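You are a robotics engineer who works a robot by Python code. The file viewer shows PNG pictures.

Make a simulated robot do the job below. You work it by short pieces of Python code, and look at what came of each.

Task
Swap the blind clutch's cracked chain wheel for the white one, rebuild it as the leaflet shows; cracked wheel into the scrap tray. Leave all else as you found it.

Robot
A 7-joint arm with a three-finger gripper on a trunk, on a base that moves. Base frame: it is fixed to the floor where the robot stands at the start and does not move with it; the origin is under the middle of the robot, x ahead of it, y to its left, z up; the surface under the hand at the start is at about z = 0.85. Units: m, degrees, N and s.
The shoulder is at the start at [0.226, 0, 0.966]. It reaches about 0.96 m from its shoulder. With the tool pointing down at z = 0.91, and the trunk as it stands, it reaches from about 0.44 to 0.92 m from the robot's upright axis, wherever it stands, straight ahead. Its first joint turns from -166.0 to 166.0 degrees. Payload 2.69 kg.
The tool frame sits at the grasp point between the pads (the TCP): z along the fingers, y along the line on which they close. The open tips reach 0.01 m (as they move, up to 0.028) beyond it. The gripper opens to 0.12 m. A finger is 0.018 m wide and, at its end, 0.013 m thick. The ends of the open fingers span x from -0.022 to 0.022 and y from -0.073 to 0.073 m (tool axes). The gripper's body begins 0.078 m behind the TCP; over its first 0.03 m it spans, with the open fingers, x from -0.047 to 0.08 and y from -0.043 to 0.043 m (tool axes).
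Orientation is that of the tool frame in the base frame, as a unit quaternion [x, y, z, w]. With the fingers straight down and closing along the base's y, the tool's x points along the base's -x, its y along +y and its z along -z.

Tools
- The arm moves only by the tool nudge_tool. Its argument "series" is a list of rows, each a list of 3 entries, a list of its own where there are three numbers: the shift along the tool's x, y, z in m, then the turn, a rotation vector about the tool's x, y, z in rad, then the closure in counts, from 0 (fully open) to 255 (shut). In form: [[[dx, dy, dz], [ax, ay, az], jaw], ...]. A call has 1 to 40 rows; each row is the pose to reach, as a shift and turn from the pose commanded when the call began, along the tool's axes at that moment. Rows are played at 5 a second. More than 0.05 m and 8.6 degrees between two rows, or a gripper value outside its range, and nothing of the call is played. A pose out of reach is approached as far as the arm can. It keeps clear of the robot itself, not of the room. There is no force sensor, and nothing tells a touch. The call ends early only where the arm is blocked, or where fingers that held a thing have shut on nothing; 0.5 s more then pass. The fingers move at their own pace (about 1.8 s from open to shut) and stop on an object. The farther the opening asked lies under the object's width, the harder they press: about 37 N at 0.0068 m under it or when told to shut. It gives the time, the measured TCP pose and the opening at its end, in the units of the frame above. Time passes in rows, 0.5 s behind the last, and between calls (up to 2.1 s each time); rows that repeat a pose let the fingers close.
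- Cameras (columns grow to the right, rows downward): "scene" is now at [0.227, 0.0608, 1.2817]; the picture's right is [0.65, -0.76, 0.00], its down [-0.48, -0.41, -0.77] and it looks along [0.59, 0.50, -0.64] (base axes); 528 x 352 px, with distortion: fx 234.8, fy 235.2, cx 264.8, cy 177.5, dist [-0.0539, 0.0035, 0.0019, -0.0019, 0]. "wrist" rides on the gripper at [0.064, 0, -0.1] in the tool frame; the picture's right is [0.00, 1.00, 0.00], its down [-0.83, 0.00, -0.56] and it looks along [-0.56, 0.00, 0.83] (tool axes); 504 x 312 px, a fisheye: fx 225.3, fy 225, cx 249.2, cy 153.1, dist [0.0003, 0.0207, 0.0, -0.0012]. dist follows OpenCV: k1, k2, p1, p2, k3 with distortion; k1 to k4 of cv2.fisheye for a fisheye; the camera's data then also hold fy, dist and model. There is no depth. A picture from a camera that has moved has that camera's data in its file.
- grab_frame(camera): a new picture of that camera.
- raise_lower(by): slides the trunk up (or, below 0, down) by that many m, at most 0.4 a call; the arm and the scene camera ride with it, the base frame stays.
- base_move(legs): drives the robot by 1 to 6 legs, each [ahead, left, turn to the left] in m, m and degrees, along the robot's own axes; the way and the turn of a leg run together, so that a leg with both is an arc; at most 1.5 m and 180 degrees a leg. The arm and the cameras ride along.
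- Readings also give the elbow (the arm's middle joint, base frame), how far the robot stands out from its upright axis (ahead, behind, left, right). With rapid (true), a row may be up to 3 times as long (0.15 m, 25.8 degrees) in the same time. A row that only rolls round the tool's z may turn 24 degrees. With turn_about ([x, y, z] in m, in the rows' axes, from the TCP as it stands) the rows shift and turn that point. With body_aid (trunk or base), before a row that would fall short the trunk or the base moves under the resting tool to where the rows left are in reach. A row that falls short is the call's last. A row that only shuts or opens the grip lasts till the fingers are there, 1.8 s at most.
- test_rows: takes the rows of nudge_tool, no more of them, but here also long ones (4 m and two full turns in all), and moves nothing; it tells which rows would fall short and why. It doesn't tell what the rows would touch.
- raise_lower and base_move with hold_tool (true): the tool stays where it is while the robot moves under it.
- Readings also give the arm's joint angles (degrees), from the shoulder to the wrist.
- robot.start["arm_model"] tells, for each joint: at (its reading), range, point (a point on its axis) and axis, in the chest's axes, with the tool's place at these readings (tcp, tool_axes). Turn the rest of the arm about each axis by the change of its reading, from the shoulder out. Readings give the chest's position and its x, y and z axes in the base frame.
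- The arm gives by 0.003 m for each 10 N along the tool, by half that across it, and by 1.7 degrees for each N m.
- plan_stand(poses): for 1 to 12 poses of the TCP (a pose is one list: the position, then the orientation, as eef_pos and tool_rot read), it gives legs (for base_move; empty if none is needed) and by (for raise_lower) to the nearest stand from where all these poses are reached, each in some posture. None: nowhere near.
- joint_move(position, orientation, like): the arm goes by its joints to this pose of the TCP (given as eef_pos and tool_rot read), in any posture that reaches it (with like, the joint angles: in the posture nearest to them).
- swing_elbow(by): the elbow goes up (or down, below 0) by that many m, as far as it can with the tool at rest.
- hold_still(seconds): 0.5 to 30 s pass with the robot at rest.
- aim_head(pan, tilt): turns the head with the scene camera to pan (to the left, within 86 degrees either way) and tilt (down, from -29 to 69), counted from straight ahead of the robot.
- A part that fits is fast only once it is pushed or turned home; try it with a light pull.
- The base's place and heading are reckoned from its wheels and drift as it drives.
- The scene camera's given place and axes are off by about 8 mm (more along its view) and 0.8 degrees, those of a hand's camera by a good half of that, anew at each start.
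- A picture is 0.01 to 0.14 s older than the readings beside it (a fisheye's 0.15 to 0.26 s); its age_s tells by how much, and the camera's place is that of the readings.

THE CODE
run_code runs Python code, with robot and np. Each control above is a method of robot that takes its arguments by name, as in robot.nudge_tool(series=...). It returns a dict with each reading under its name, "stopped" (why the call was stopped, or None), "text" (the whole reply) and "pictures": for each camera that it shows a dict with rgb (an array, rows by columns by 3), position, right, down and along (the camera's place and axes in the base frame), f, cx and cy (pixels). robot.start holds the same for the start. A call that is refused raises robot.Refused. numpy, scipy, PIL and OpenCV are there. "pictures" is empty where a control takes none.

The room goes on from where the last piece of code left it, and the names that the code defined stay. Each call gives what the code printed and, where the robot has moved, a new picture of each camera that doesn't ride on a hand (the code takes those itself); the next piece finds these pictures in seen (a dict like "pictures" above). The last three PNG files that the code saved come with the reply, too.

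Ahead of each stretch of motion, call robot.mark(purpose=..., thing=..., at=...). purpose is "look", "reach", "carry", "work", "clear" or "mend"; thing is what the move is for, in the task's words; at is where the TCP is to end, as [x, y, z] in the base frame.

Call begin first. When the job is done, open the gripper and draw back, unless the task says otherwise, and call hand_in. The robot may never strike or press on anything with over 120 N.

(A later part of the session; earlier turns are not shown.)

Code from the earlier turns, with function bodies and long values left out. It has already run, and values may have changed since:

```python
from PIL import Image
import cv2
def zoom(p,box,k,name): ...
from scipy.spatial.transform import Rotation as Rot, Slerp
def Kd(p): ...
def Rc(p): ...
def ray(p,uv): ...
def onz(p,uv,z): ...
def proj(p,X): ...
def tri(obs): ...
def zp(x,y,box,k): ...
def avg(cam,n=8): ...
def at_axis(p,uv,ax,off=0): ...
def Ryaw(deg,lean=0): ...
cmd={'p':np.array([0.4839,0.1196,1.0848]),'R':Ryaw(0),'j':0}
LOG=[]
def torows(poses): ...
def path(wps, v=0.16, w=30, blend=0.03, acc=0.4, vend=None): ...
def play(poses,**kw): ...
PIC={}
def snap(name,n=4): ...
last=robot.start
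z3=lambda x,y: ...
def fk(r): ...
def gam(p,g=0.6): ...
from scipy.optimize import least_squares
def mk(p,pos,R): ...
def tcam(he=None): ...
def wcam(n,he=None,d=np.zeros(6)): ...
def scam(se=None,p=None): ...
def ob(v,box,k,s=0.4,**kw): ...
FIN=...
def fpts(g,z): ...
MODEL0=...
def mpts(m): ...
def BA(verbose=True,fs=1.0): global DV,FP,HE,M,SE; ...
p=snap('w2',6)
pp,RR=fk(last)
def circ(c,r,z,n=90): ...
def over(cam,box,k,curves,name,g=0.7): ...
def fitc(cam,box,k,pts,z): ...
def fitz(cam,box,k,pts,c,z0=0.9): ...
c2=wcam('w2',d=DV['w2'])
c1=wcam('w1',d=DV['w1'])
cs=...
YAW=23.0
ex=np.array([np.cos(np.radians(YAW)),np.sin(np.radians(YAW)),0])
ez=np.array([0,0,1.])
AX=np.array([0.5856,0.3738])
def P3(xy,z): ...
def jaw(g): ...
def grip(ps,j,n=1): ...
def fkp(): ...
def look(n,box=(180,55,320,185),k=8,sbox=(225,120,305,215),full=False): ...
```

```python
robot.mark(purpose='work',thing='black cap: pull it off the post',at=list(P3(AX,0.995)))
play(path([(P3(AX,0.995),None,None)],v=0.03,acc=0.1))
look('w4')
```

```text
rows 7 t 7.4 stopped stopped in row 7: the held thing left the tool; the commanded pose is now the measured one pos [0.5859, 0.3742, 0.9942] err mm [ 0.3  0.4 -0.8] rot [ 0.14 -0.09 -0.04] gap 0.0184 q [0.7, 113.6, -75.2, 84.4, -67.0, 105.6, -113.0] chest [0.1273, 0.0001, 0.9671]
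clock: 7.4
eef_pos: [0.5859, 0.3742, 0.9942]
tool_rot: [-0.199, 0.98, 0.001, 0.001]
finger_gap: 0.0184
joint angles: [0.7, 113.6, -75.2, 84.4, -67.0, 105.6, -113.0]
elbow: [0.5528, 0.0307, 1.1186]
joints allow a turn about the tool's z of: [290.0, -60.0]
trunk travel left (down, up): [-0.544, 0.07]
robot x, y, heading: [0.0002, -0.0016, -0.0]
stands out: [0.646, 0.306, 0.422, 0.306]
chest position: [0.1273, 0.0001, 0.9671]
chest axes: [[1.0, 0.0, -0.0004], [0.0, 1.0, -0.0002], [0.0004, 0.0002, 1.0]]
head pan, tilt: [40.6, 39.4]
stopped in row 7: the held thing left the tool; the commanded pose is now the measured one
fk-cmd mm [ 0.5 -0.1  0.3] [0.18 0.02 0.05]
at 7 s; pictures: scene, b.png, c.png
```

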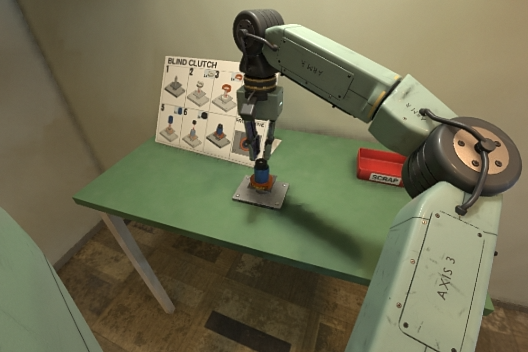

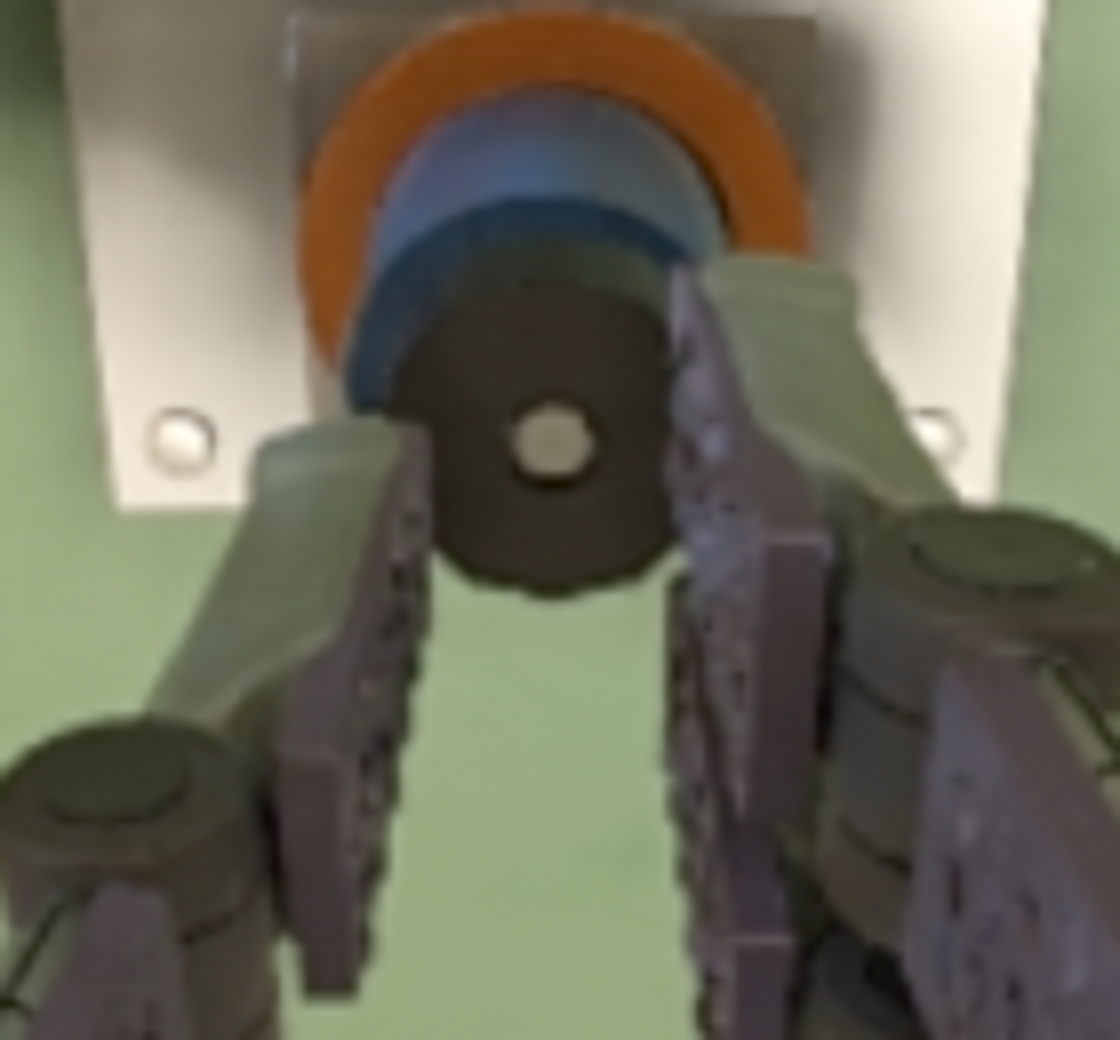

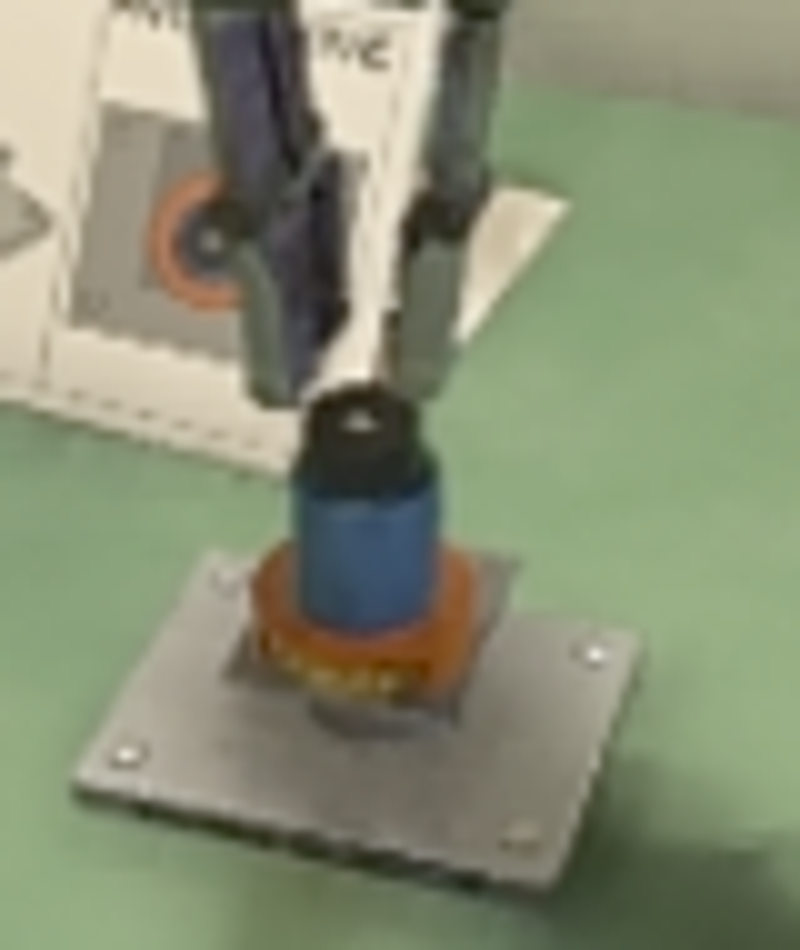

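```python
sc=scam()
# leaflet plane
ob2={'BL':[(sc,zp(83,772,(145,45),8)),(wcam('w1'),z3(1350,541)),(wcam('w2'),z3(1426,517))],
     'BR':[(wcam('w1'),z3(823,502)),(wcam('w2'),z3(838,455))],
     'cap6':[(sc,zp(394,616,(145,45),8)),(wcam('w1'),z3(1229,677)),(wcam('w2'),z3(1319,672)),(wcam('w0'),z3(1496,503))],
     'ic6':[(sc,zp(474,563,(145,45),8)),(wcam('w2'),z3(1283,733)),(wcam('w0'),z3(1484,549))],
     'ic5':[(sc,zp(281,528,(145,45),8)),(wcam('w2'),z3(1393,713)),(wcam('w1'),z3(1301,713))],
     'top':[(sc,zp(808,792,(145,45),8)),(wcam('w1'),z3(931,624))]}
Q={k:tri(v) for k,v in ob2.items()}
for k in Q: print(k,Q[k])
X=np.array([q[0] for q in Q.values()]); c0=X.mean(0); n=np.linalg.svd(X-c0)[2][2]; n*=np.sign(n[2]); print(n)
u=np.cross(ez,n); u/=np.linalg.norm(u); v=np.cross(n,u); print(u,v)
def rect(cam,x0,x1,y0,y1,s=3500):
    xs=np.arange(x0,x1,1/s); ys=np.arange(y1,y0,-1/s); G=Q['BL'][0]+xs[None,:,None]*u+ys[:,None,None]*v
    uv=proj(cam,G.reshape(-1,3)).reshape(len(ys),len(xs),2).astype(np.float32)
    return cv2.remap(cam['rgb'],uv[...,0],uv[...,1],cv2.INTER_CUBIC)
Image.fromarray(rect(sc,-.01,.42,-.01,.31)).save('a.png')
Image.fromarray(rect(wcam('w2'),-.01,.32,-.01,.26,4500)).save('b.png')
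Image.fromarray(rect(wcam('w3'),-.01,.32,-.01,.26,4500)).save('c.png')
```

```text
BL (array([0.5388, 0.8441, 0.8559]), [array([-0.4643, -0.6544]), array([-1.1726, -0.3451]), array([ 0.2982, -0.4004])])
BR (array([0.6548, 0.4428, 0.8603]), [array([-0.3809, -0.1221]), array([0.4905, 0.1556])])
cap6 (array([0.6312, 0.7097, 0.9355]), [array([-0.1588,  0.018 ]), array([-0.3878, -0.4667]), array([0.1988, 0.0514]), array([0.1048, 0.4182])])
ic6 (array([0.6546, 0.6791, 0.9597]), [array([ 0.013 , -0.0441]), array([-0.0945, -0.1259]), array([0.0567, 0.0086])])
ic5 (array([0.6244, 0.7718, 0.9616]), [array([-0.1634, -0.4089]), array([ 0.2683, -0.0538]), array([-0.6436, -0.5075])])
top (array([0.6768, 0.5153, 0.9037]), [array([ 0.1198, -0.0416]), array([ 0.2073, -0.1205])])
[-0.8094 -0.2448  0.5338]
[ 0.2895 -0.9572  0.    ] [0.511  0.1545 0.8456]
at 7 s; pictures: a.png, b.png, c.png
```

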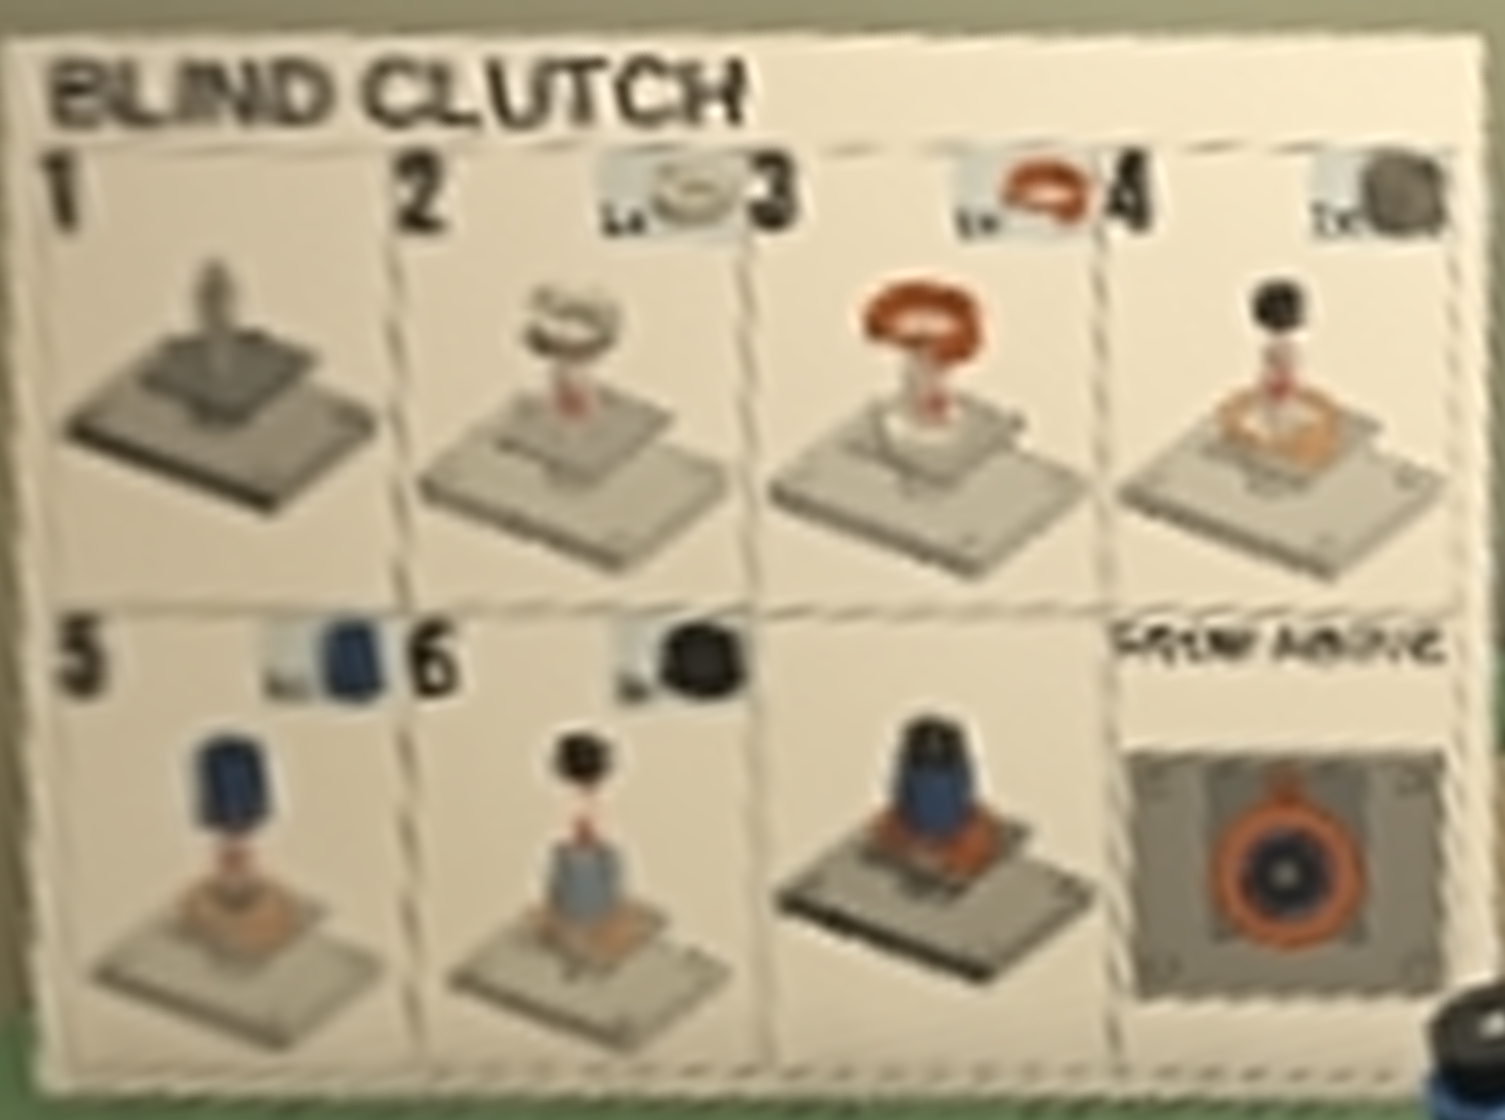

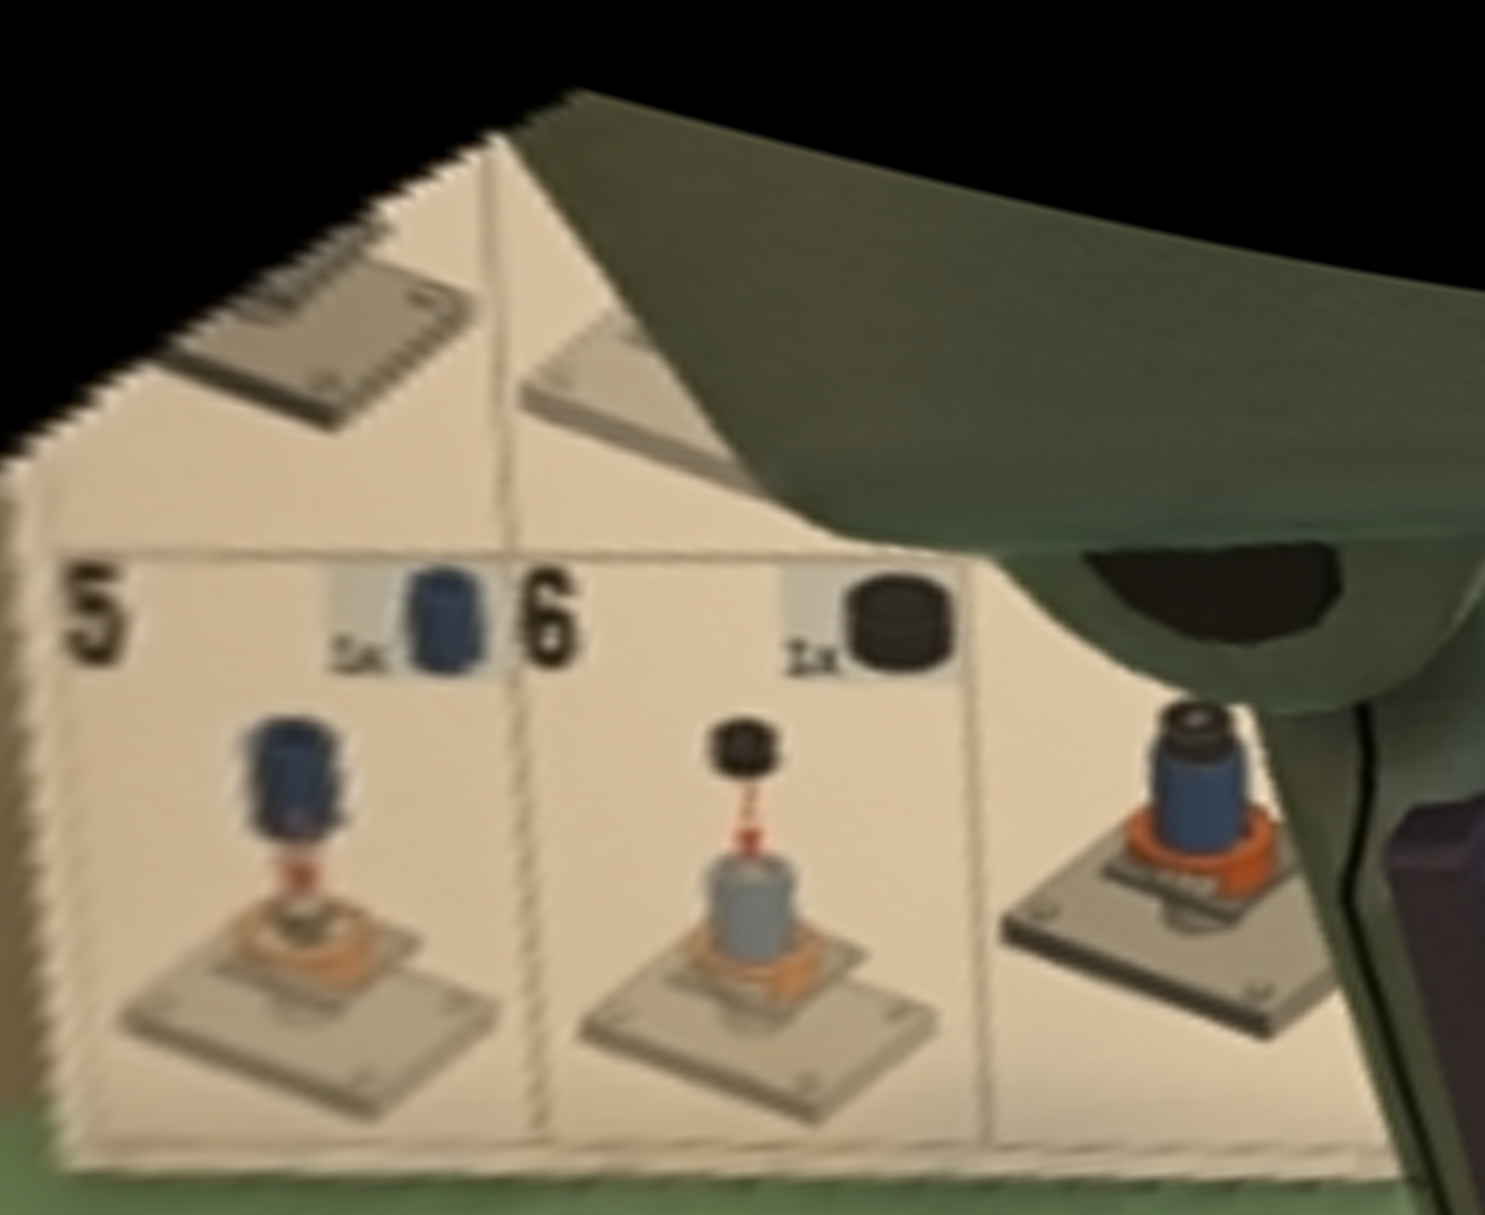

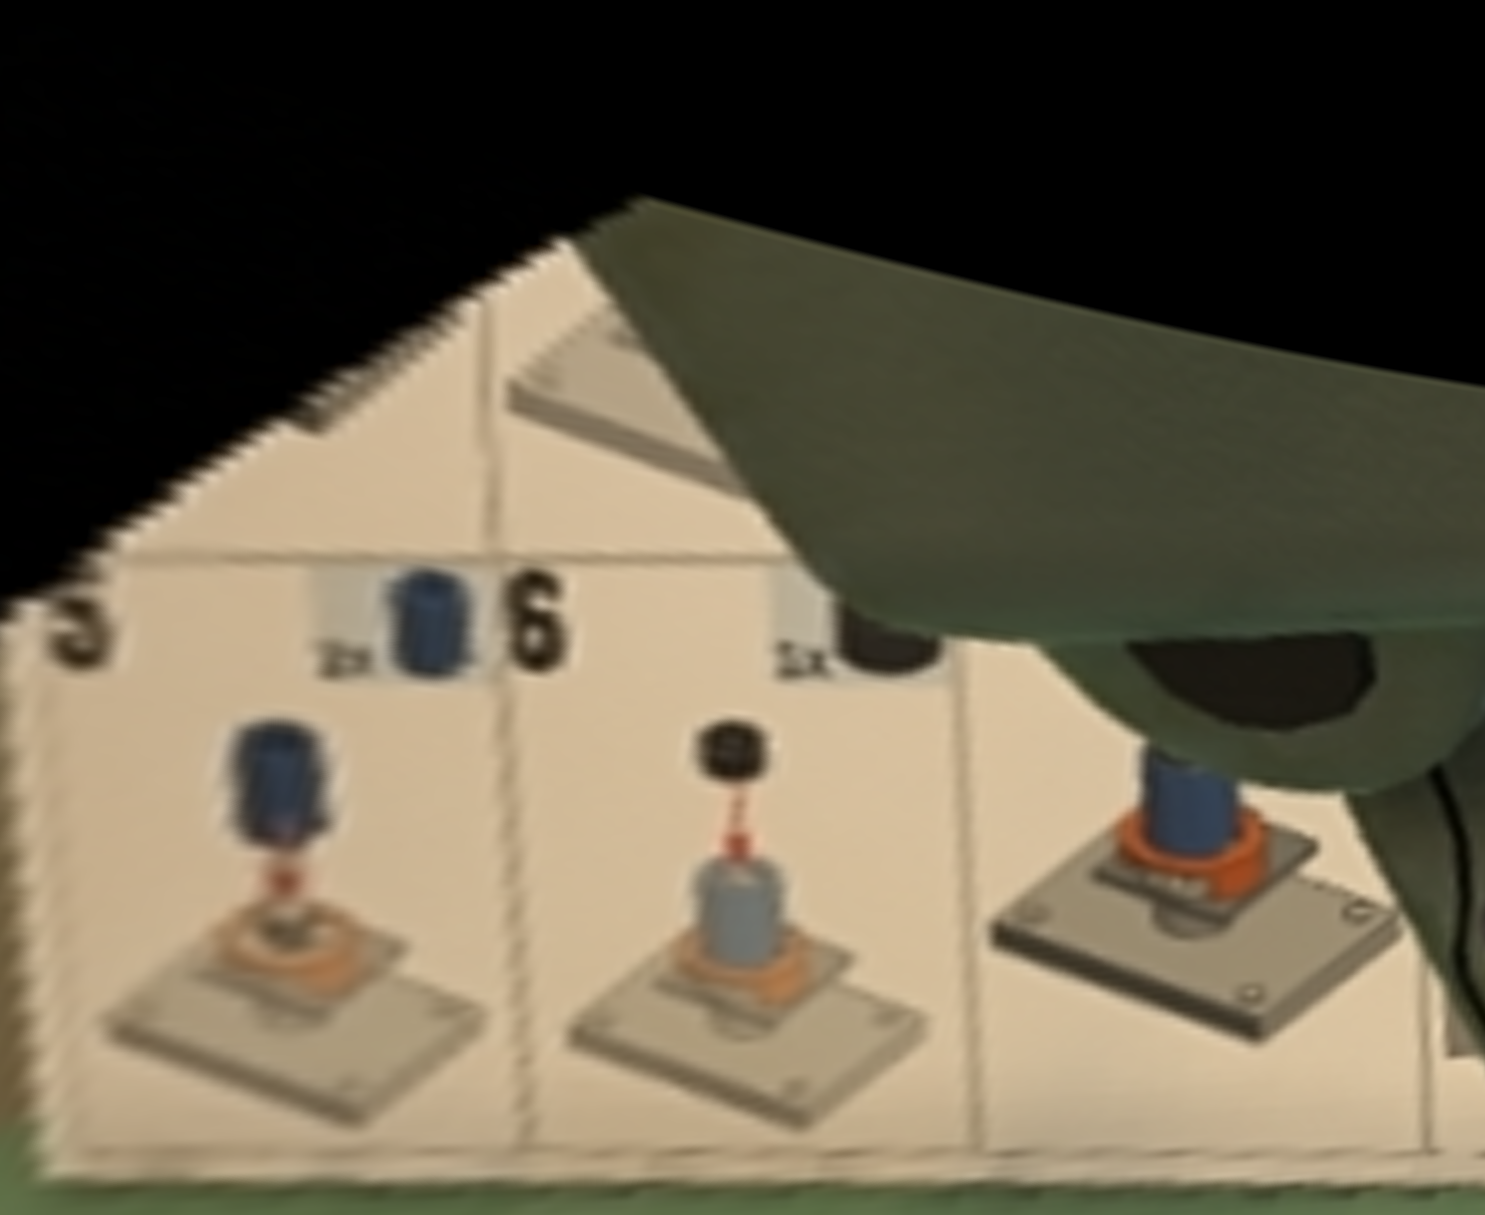

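```python
cmd['p']=np.array([0.5860,0.3739,0.9940]); cmd['R']=Rot.from_rotvec(np.radians([0.15,-0.03,0]))*Ryaw(23)
PIC['w4']['cp']=cmd['p'].copy(); PIC['w4']['cR']=cmd['R']; N0=len(LOG)
def ease(N):
    w=np.ones(N)
    if N>2: w[0]=w[-1]=0.5
    return np.cumsum(w)/w.sum()
def spin(y0,y1,p1,j=None,step=22,p0=None,jrows=1):
    N=int(np.ceil(abs(y1-y0)/step))+1; p0=cmd['p'] if p0 is None else p0; j=cmd['j'] if j is None else j
    return [(p0+(np.array(p1)-p0)*t,Ryaw(y0+(y1-y0)*t),j) for t in ease(N)]
ps=spin(23,-247,P3(AX,0.9665),jaw(0.044),step=21)
print(robot.test_rows(series=torows(ps))['text'])
robot.mark(purpose='mend',thing='black cap: grip it anew, wrist wound back to unscrew it',at=list(P3(AX,0.9665)))
try:
    play(ps); look('w5',full=True)
except robot.Refused as e: print(e)
```

```text
would fall short: row 10, 11, 12, 13, 14 (row 10: joint 6, 7 at its end (1 is at the shoulder); short by 0.001 m and 99.0 degrees; another posture of the arm reaches the last pose; with body_aid the robot looks for a place from which the rows are in reach)
row 2 steps farther than a row can; nothing moved
at 7 s; pictures: scene
```

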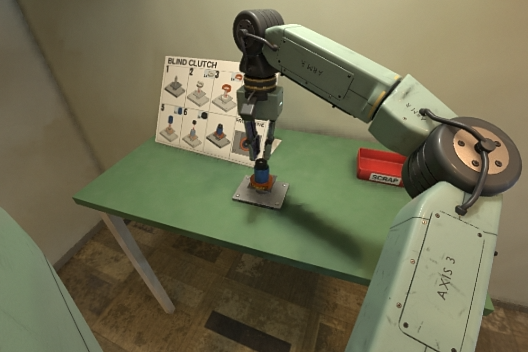

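```python
def torows(poses):
    Ri=cmd['R'].inv(); out=[]; prev=np.zeros(3)
    for p,R,j in poses:
        rv=(Ri*R).as_rotvec(); a=np.linalg.norm(rv)
        if a>1e-6:
            rv=min([rv*(a+2*np.pi*k)/a for k in(-1,0,1)],key=lambda x:np.linalg.norm(x-prev))
        prev=rv; out.append([[float(v) for v in Ri.apply(p-cmd['p'])],[float(v) for v in rv],int(round(j))])
    return out
def chain(ps,f,*a,**k):
    sv=dict(cmd)
    if ps: cmd['p'],cmd['R'],cmd['j']=np.array(ps[-1][0]),ps[-1][1],ps[-1][2]
    try: return ps+f(*a,**k)
    finally: cmd.update(sv)
ps=spin(23,-247,P3(AX,0.979),jaw(0.044),step=22.6)
ps=chain(ps,path,[(P3(AX,0.9665),None,None)],v=0.05)
t=robot.test_rows(series=torows(ps))['text']; print(t, np.round(np.degrees([r[1] for r in torows(ps)]),1))
if t.startswith('every'):
    try:
        play(ps); look('w5',full=True)
    except robot.Refused as e: print(e)
```

```text
every row is in reach [[  0.1   0.1  11.2]
 [  0.1   0.   33.7]
 [  0.2   0.   56.2]
 [  0.2  -0.   78.7]
 [  0.2  -0.  101.2]
 [  0.2  -0.1 123.7]
 [  0.2  -0.1 146.2]
 [  0.1  -0.2 168.7]
 [  0.1  -0.2 191.2]
 [  0.1  -0.3 213.7]
 [  0.   -0.4 236.2]
 [ -0.   -0.4 258.7]
 [ -0.1  -0.5 270. ]
 [ -0.1  -0.5 270. ]
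 [ -0.1  -0.5 270. ]]
rows 15 t 10.8 stopped None pos [0.5849, 0.3738, 0.9663] err mm [-0.7  0.  -0.2] rot [0.16 0.03 0.1 ] gap 0.0425 q [2.5, 116.3, -81.2, 87.5, -63.8, 98.9, 156.0] chest [0.1269, -0.0001, 0.9669]
fk-cmd mm [-0.1 -0.   1.1] [ 0.09 -0.04  0.16]
at 11 s; pictures: scene, b.png, a.png, c.png
```

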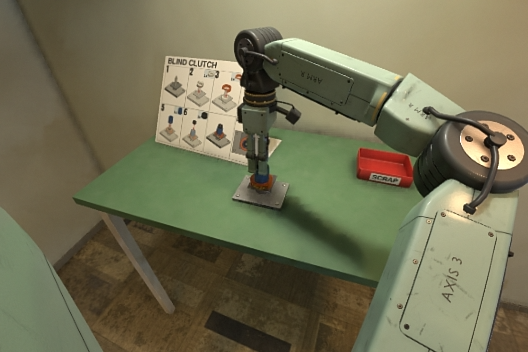

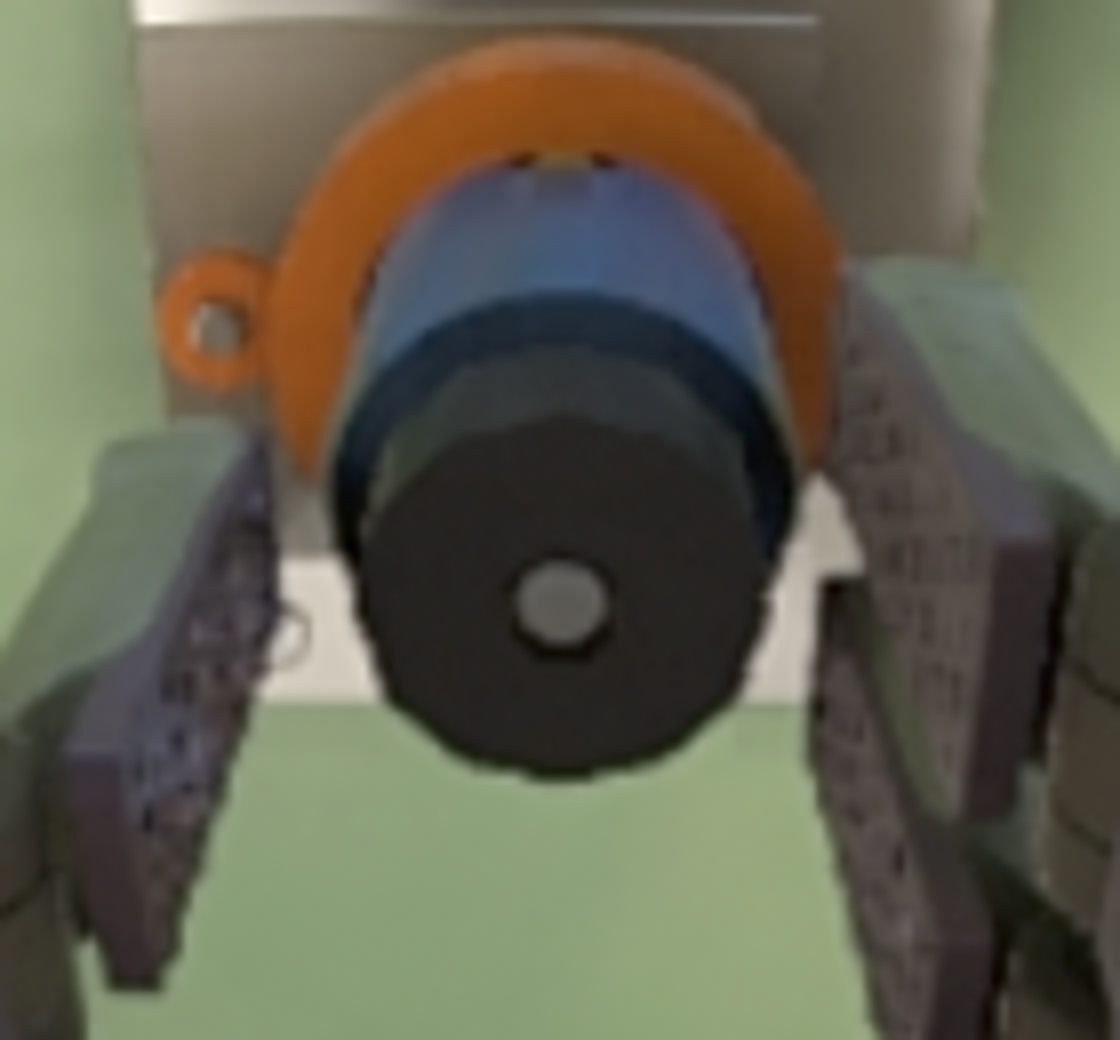

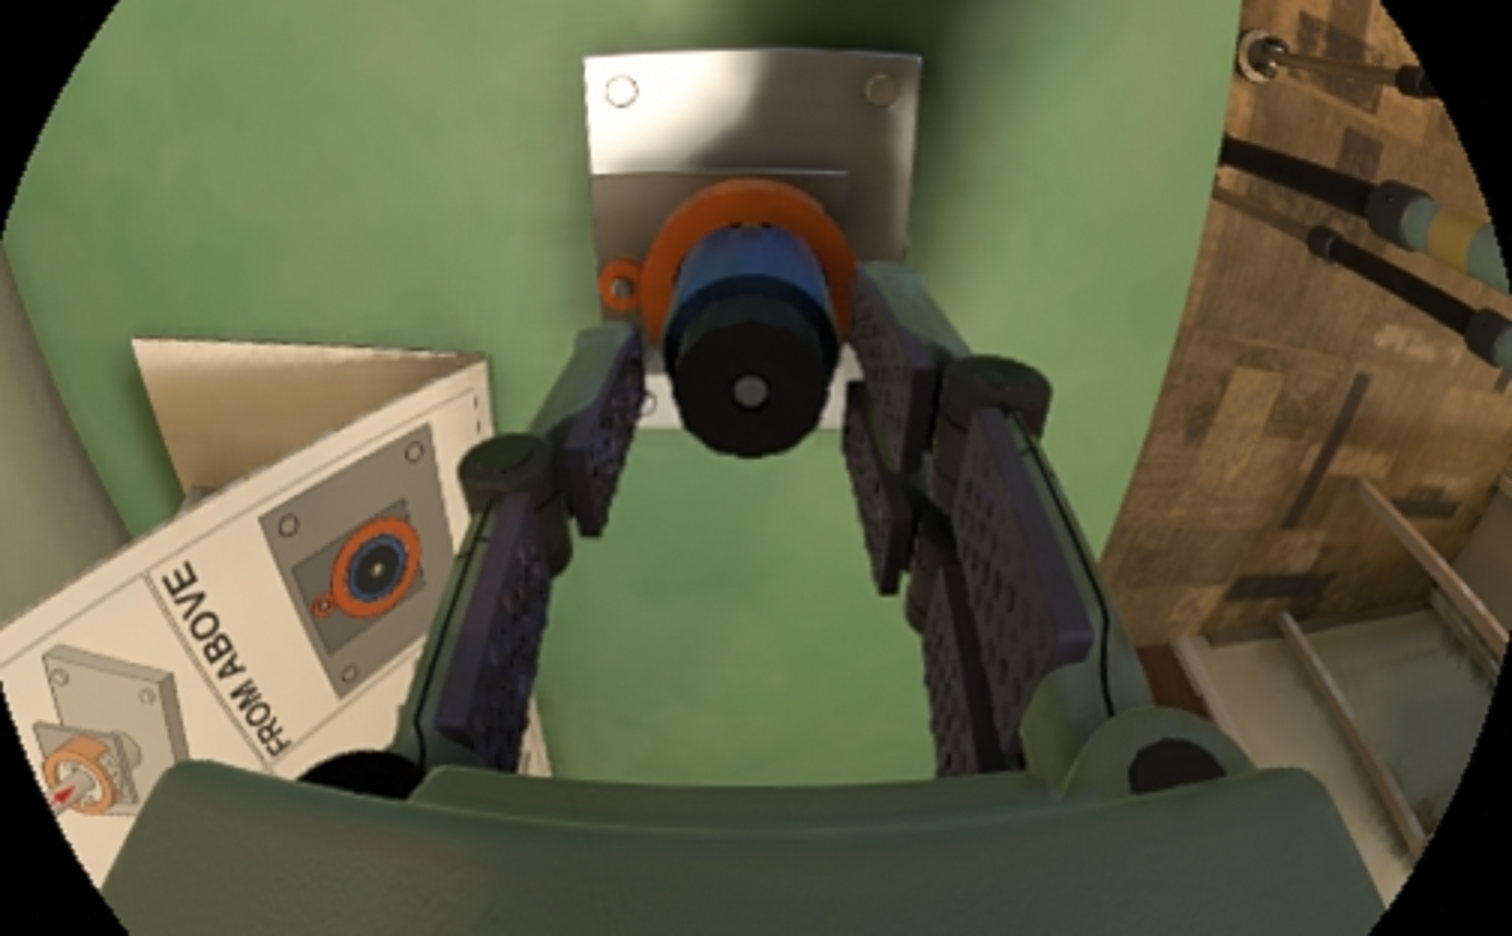

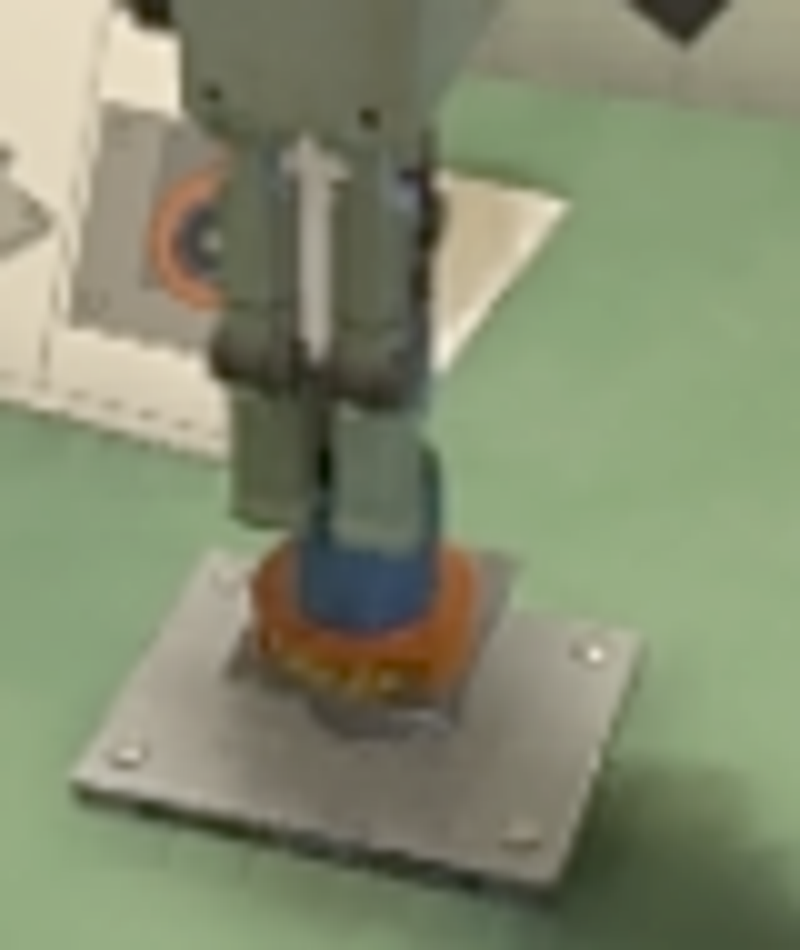

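```python
ob('w5',(180,55),8,cap=(562,602),b2=(819,24))
ob('w5',(0,0),3,0.5,s3=(621,90.5),s2=(881,90.5),c3=(584,58),c2=(921,57.5))
ob('w3',(180,55),8,cap=(556,585))
ob('w4',(180,55),8,cap=(552,441),s3=(181,441),c3=(117,512),c4=(998,512))
for v,box in (('w3',(170,5,330,60)),('w4',(170,15,330,70))): zoom(gam(PIC[v],.8),box,8,'a.png' if v=='w3' else 'b.png')
MODEL0.update({k:float(M[k]) for k in M}); BA()
```

```text
cost 21.59377582222993 n 209 77
HE [-3.658   1.6481  0.5303] [0.3614 0.3841 0.2919] sd [0.4855 0.3031 1.0808] [0.0876 0.1504 0.1337]
SE [ 6.1815  2.4233 -0.5016] [ 0.3457 -0.1078 -0.5239]
{'ax': (0.5848, 0.0003), 'ay': (0.3736, 0.0003), 'yaw': (0.3984, 0.0029), 'zp': (0.8577, 0.0015), 'hx': (0.0493, 0.0003), 'hy': (0.0644, 0.0003), 'sx': (0.0381, 0.0002), 'sy': (0.0533, 0.0003), 'zs': (0.8584, 0.0015), 'zcap': (0.9506, 0.0012), 'zb': (0.8823, 0.0016), 'bx0': (-0.0254, 0.0003), 'bx1': (0.0431, 0.0006), 'by': (0.0304, 0.0002)} yaw 22.82711661519173
{'tr1': array([0.8723, 0.0649, 0.8815]), 'tr2': array([0.987 , 0.1068, 0.8775]), 'wh': array([0.692 , 0.0158, 0.8555])}
fingers [[0.1202 0.0099]
 [0.0697 0.0251]
 [0.0512 0.0274]]
[('w2', 'b2', array([-1.1, -0. ]))]
[-0.2 -0.3  0.1  0.1 -0.2 -0.3 -0.4  0.1  0.  -0.2  0.1  0.6]
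[ 0.5  0.1  0.5  0.2  0.2 -0.5 -0.5  0.3 -0.1 -0.1  0.2  0.3]
[ 0.5  0.   0.6  0.7  0.3 -0.5 -0.4  0.  -0.  -0.3 -0.1  0.3]
{'w0': (array([0.1, 0. , 0. ]), array([ 0.  , -0.04, -0.03])), 'w1': (array([-0.4, -0.3, -0.2]), array([-0.05,  0.02, -0.01])), 'w2': (array([-0.1,  0.2,  0.4]), array([-0.02,  0.08,  0.01])), 'w3': (array([ 0.3, -0.2,  0.1]), array([-0., -0.,  0.])), 'w4': (array([-0.1,  0.1, -0.1]), array([ 0.02, -0.01,  0.01])), 'w5': (array([ 0.1,  0.2, -0.2]), array([ 0.03, -0.01, -0.  ]))}
at 11 s; pictures: a.png, b.png
```

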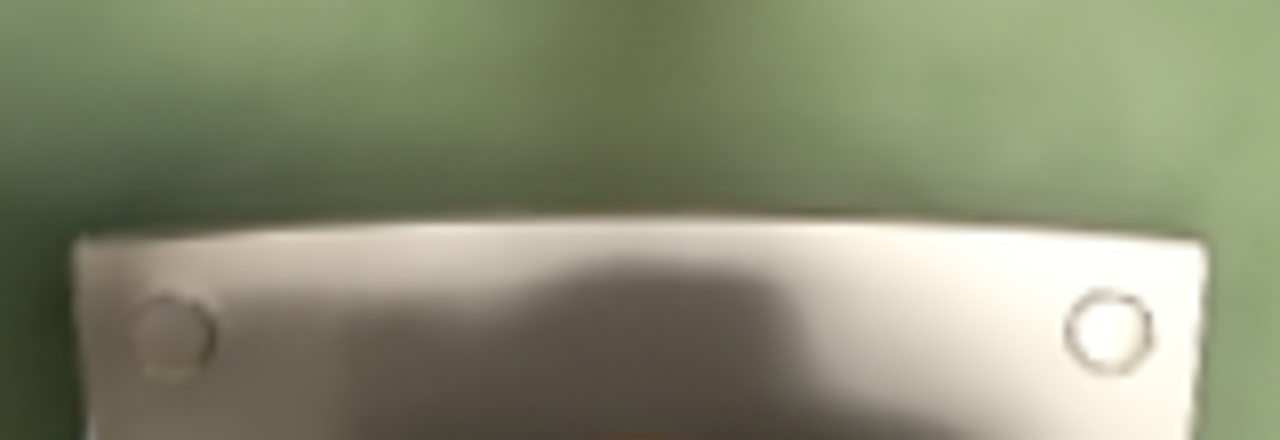

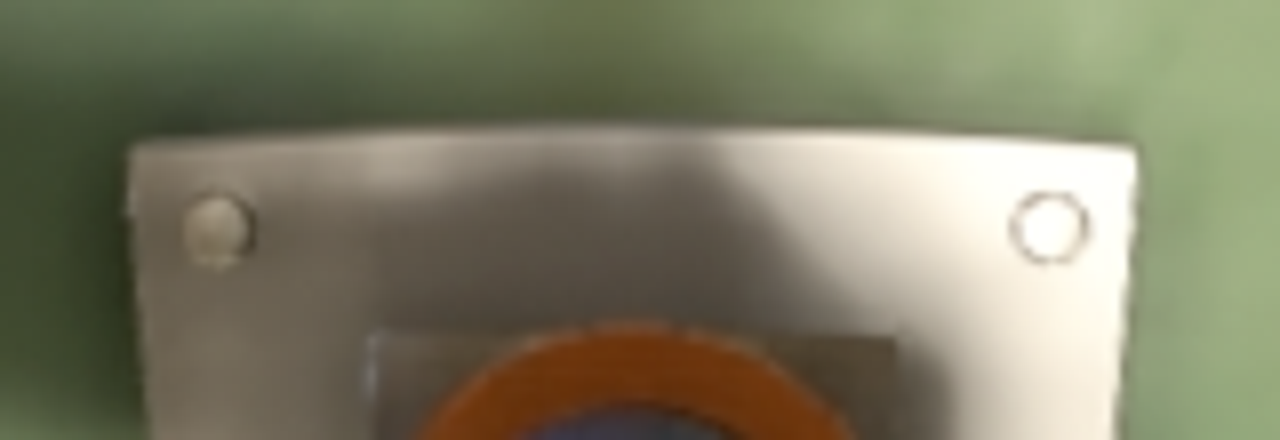

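```python
ob('w3',(170,5),8,s1=(1110,332),s2=(174,335),c1=(1207,244),c2=(76,242))
ob('w4',(170,15),8,s1=(1050,227),s2=(216,229),c1=(1138,148),c2=(128,147))
BA(False)
AX=np.array([M['ax'],M['ay']])
robot.mark(purpose='work',thing='black cap: unscrew it',at=list(P3(AX,0.969)))
ps=[(P3(AX,0.9678),Ryaw(-247),jaw(0.04)),(P3(AX,0.9678),Ryaw(-247),jaw(0.02))]
ps=chain(ps,spin,-247,-157,P3(AX,0.9688),step=16)
play(ps); look('w6',full=True)
```

```text
cost 24.25194872155749 n 225 77
HE [-3.7002  1.6425  0.5458] [0.3554 0.3972 0.2995] sd [0.4801 0.2931 1.0789] [0.0807 0.1466 0.1328]
SE [ 6.1865  2.4665 -0.4856] [ 0.3414 -0.0981 -0.5309]
{'ax': (0.5848, 0.0003), 'ay': (0.3736, 0.0003), 'yaw': (0.3983, 0.0027), 'zp': (0.8575, 0.0015), 'hx': (0.0494, 0.0003), 'hy': (0.0644, 0.0003), 'sx': (0.038, 0.0002), 'sy': (0.0532, 0.0003), 'zs': (0.8583, 0.0015), 'zcap': (0.9506, 0.0012), 'zb': (0.8822, 0.0016), 'bx0': (-0.0254, 0.0003), 'bx1': (0.0431, 0.0006), 'by': (0.0304, 0.0002)} yaw 22.82190094284289
{'tr1': array([0.8723, 0.0648, 0.8814]), 'tr2': array([0.987 , 0.1067, 0.8773]), 'wh': array([0.692 , 0.0157, 0.8554])}
fingers [[0.1201 0.0099]
 [0.0697 0.0251]
 [0.0512 0.0274]]
rows 9 t 13.6 stopped None pos [0.5837, 0.3738, 0.9676] err mm [-1.1  0.2 -1.2] rot [0.09 0.14 0.18] gap 0.0285 q [0.3, 107.9, -72.8, 87.3, -71.9, 107.1, 69.3] chest [0.1269, 0.0001, 0.9672]
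fk-cmd mm [-0.1  0.7  0.4] [0.08 0.18 0.22]
at 14 s; pictures: scene, b.png, a.png, c.png
```

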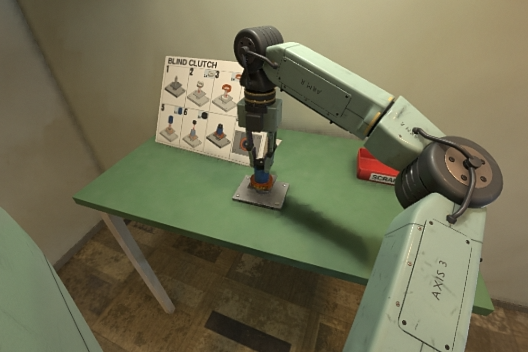

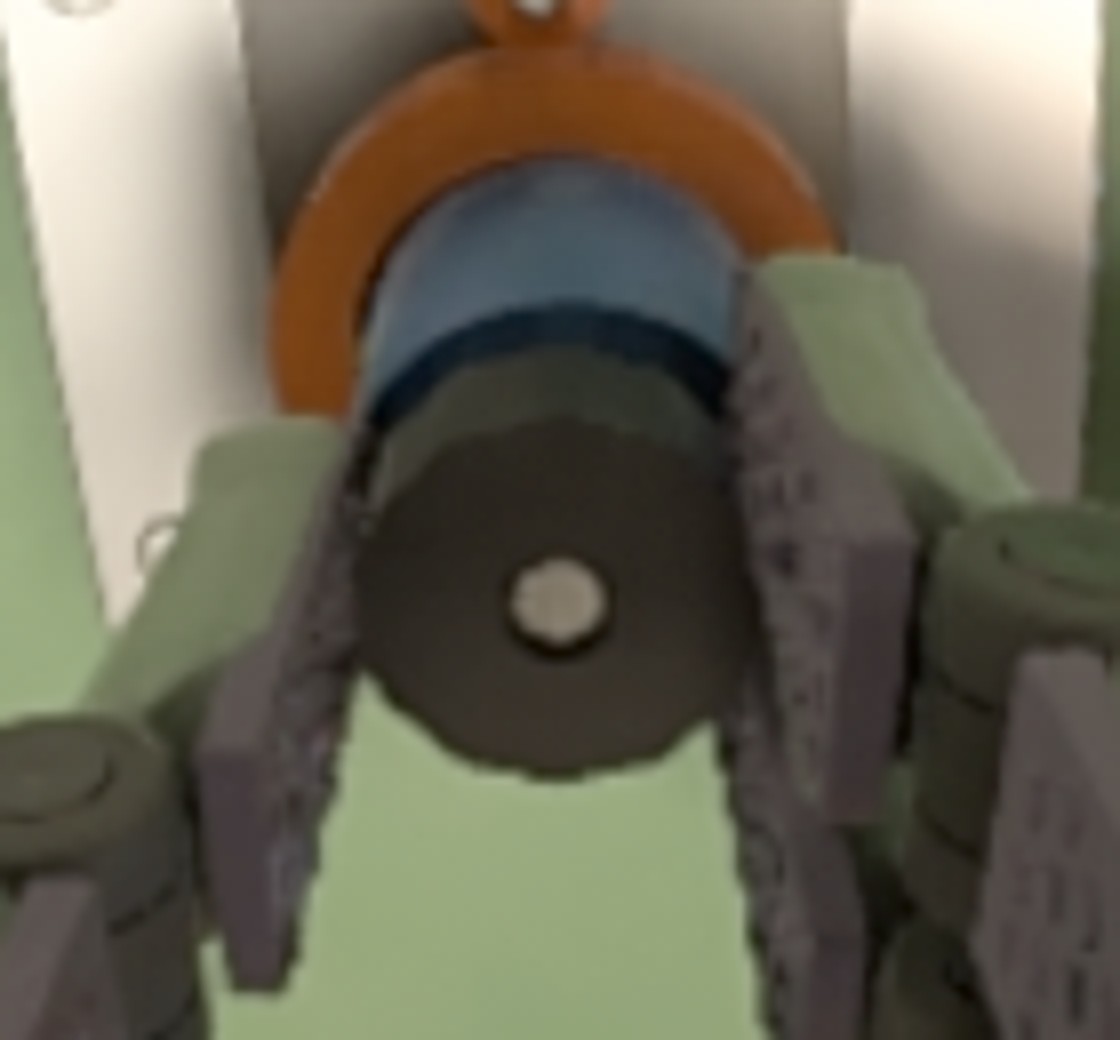

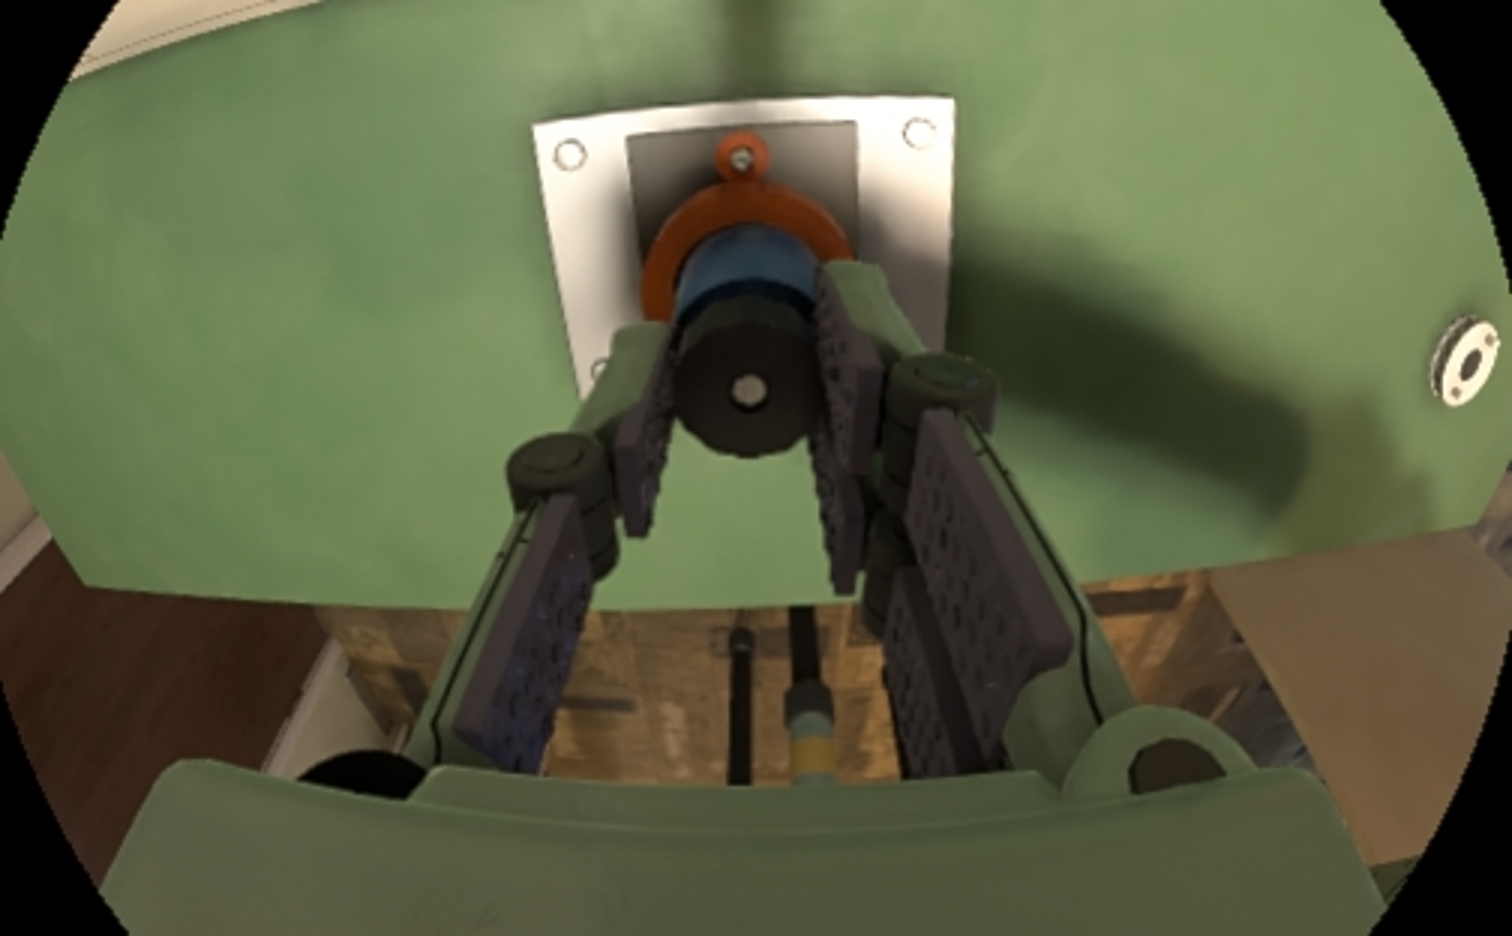

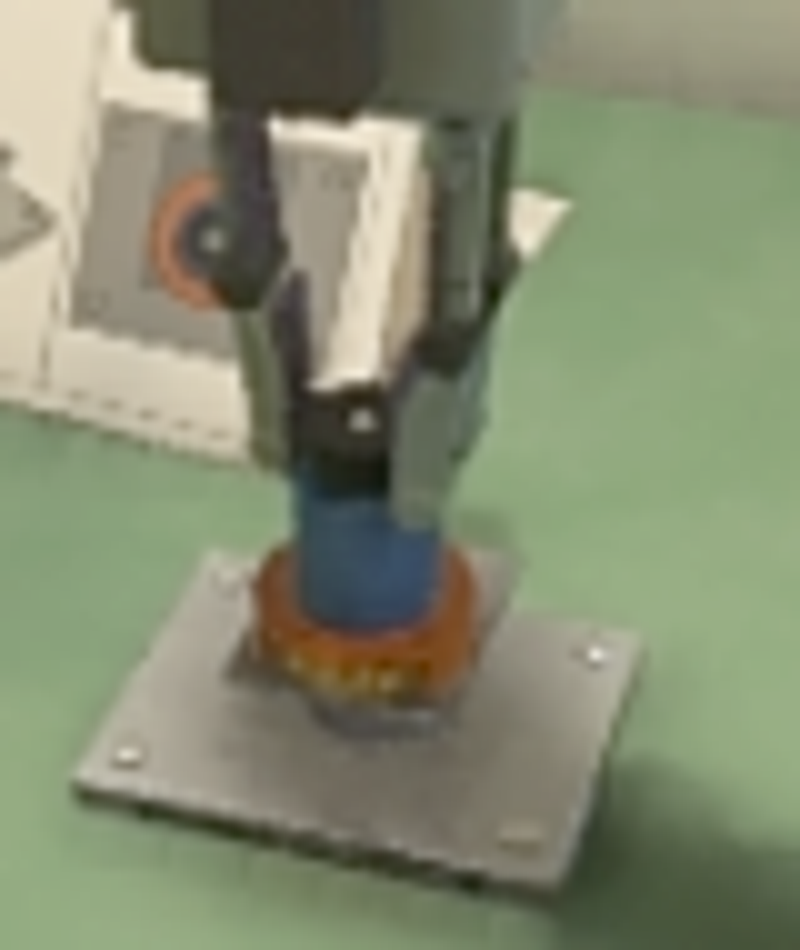

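```python
look('w6b',full=True); print(PIC['w6b']['age_s'],PIC['w6b']['right'],PIC['w6']['right'])
print(np.abs(PIC['w6b']['rgb'].astype(int)-PIC['w6']['rgb']).mean())
P=mpts(M)
over(wcam('w6b'),(160,20,340,170),7,[np.array([P[k]]) for k in P],'b.png')
a=np.hstack([gam(PIC[k],.7)[150:215,225:300] for k in('Sw5','Sw6b')]); zoom(a,None,10,'c.png')
```

```text
fk-cmd mm [-0.1  0.7  0.4] [0.08 0.18 0.22]
0.213 [ 0.4    -0.9165 -0.0041] [ 0.4    -0.9165 -0.0041]
3.5566726868810203
at 14 s; pictures: a.png, b.png, c.png
```

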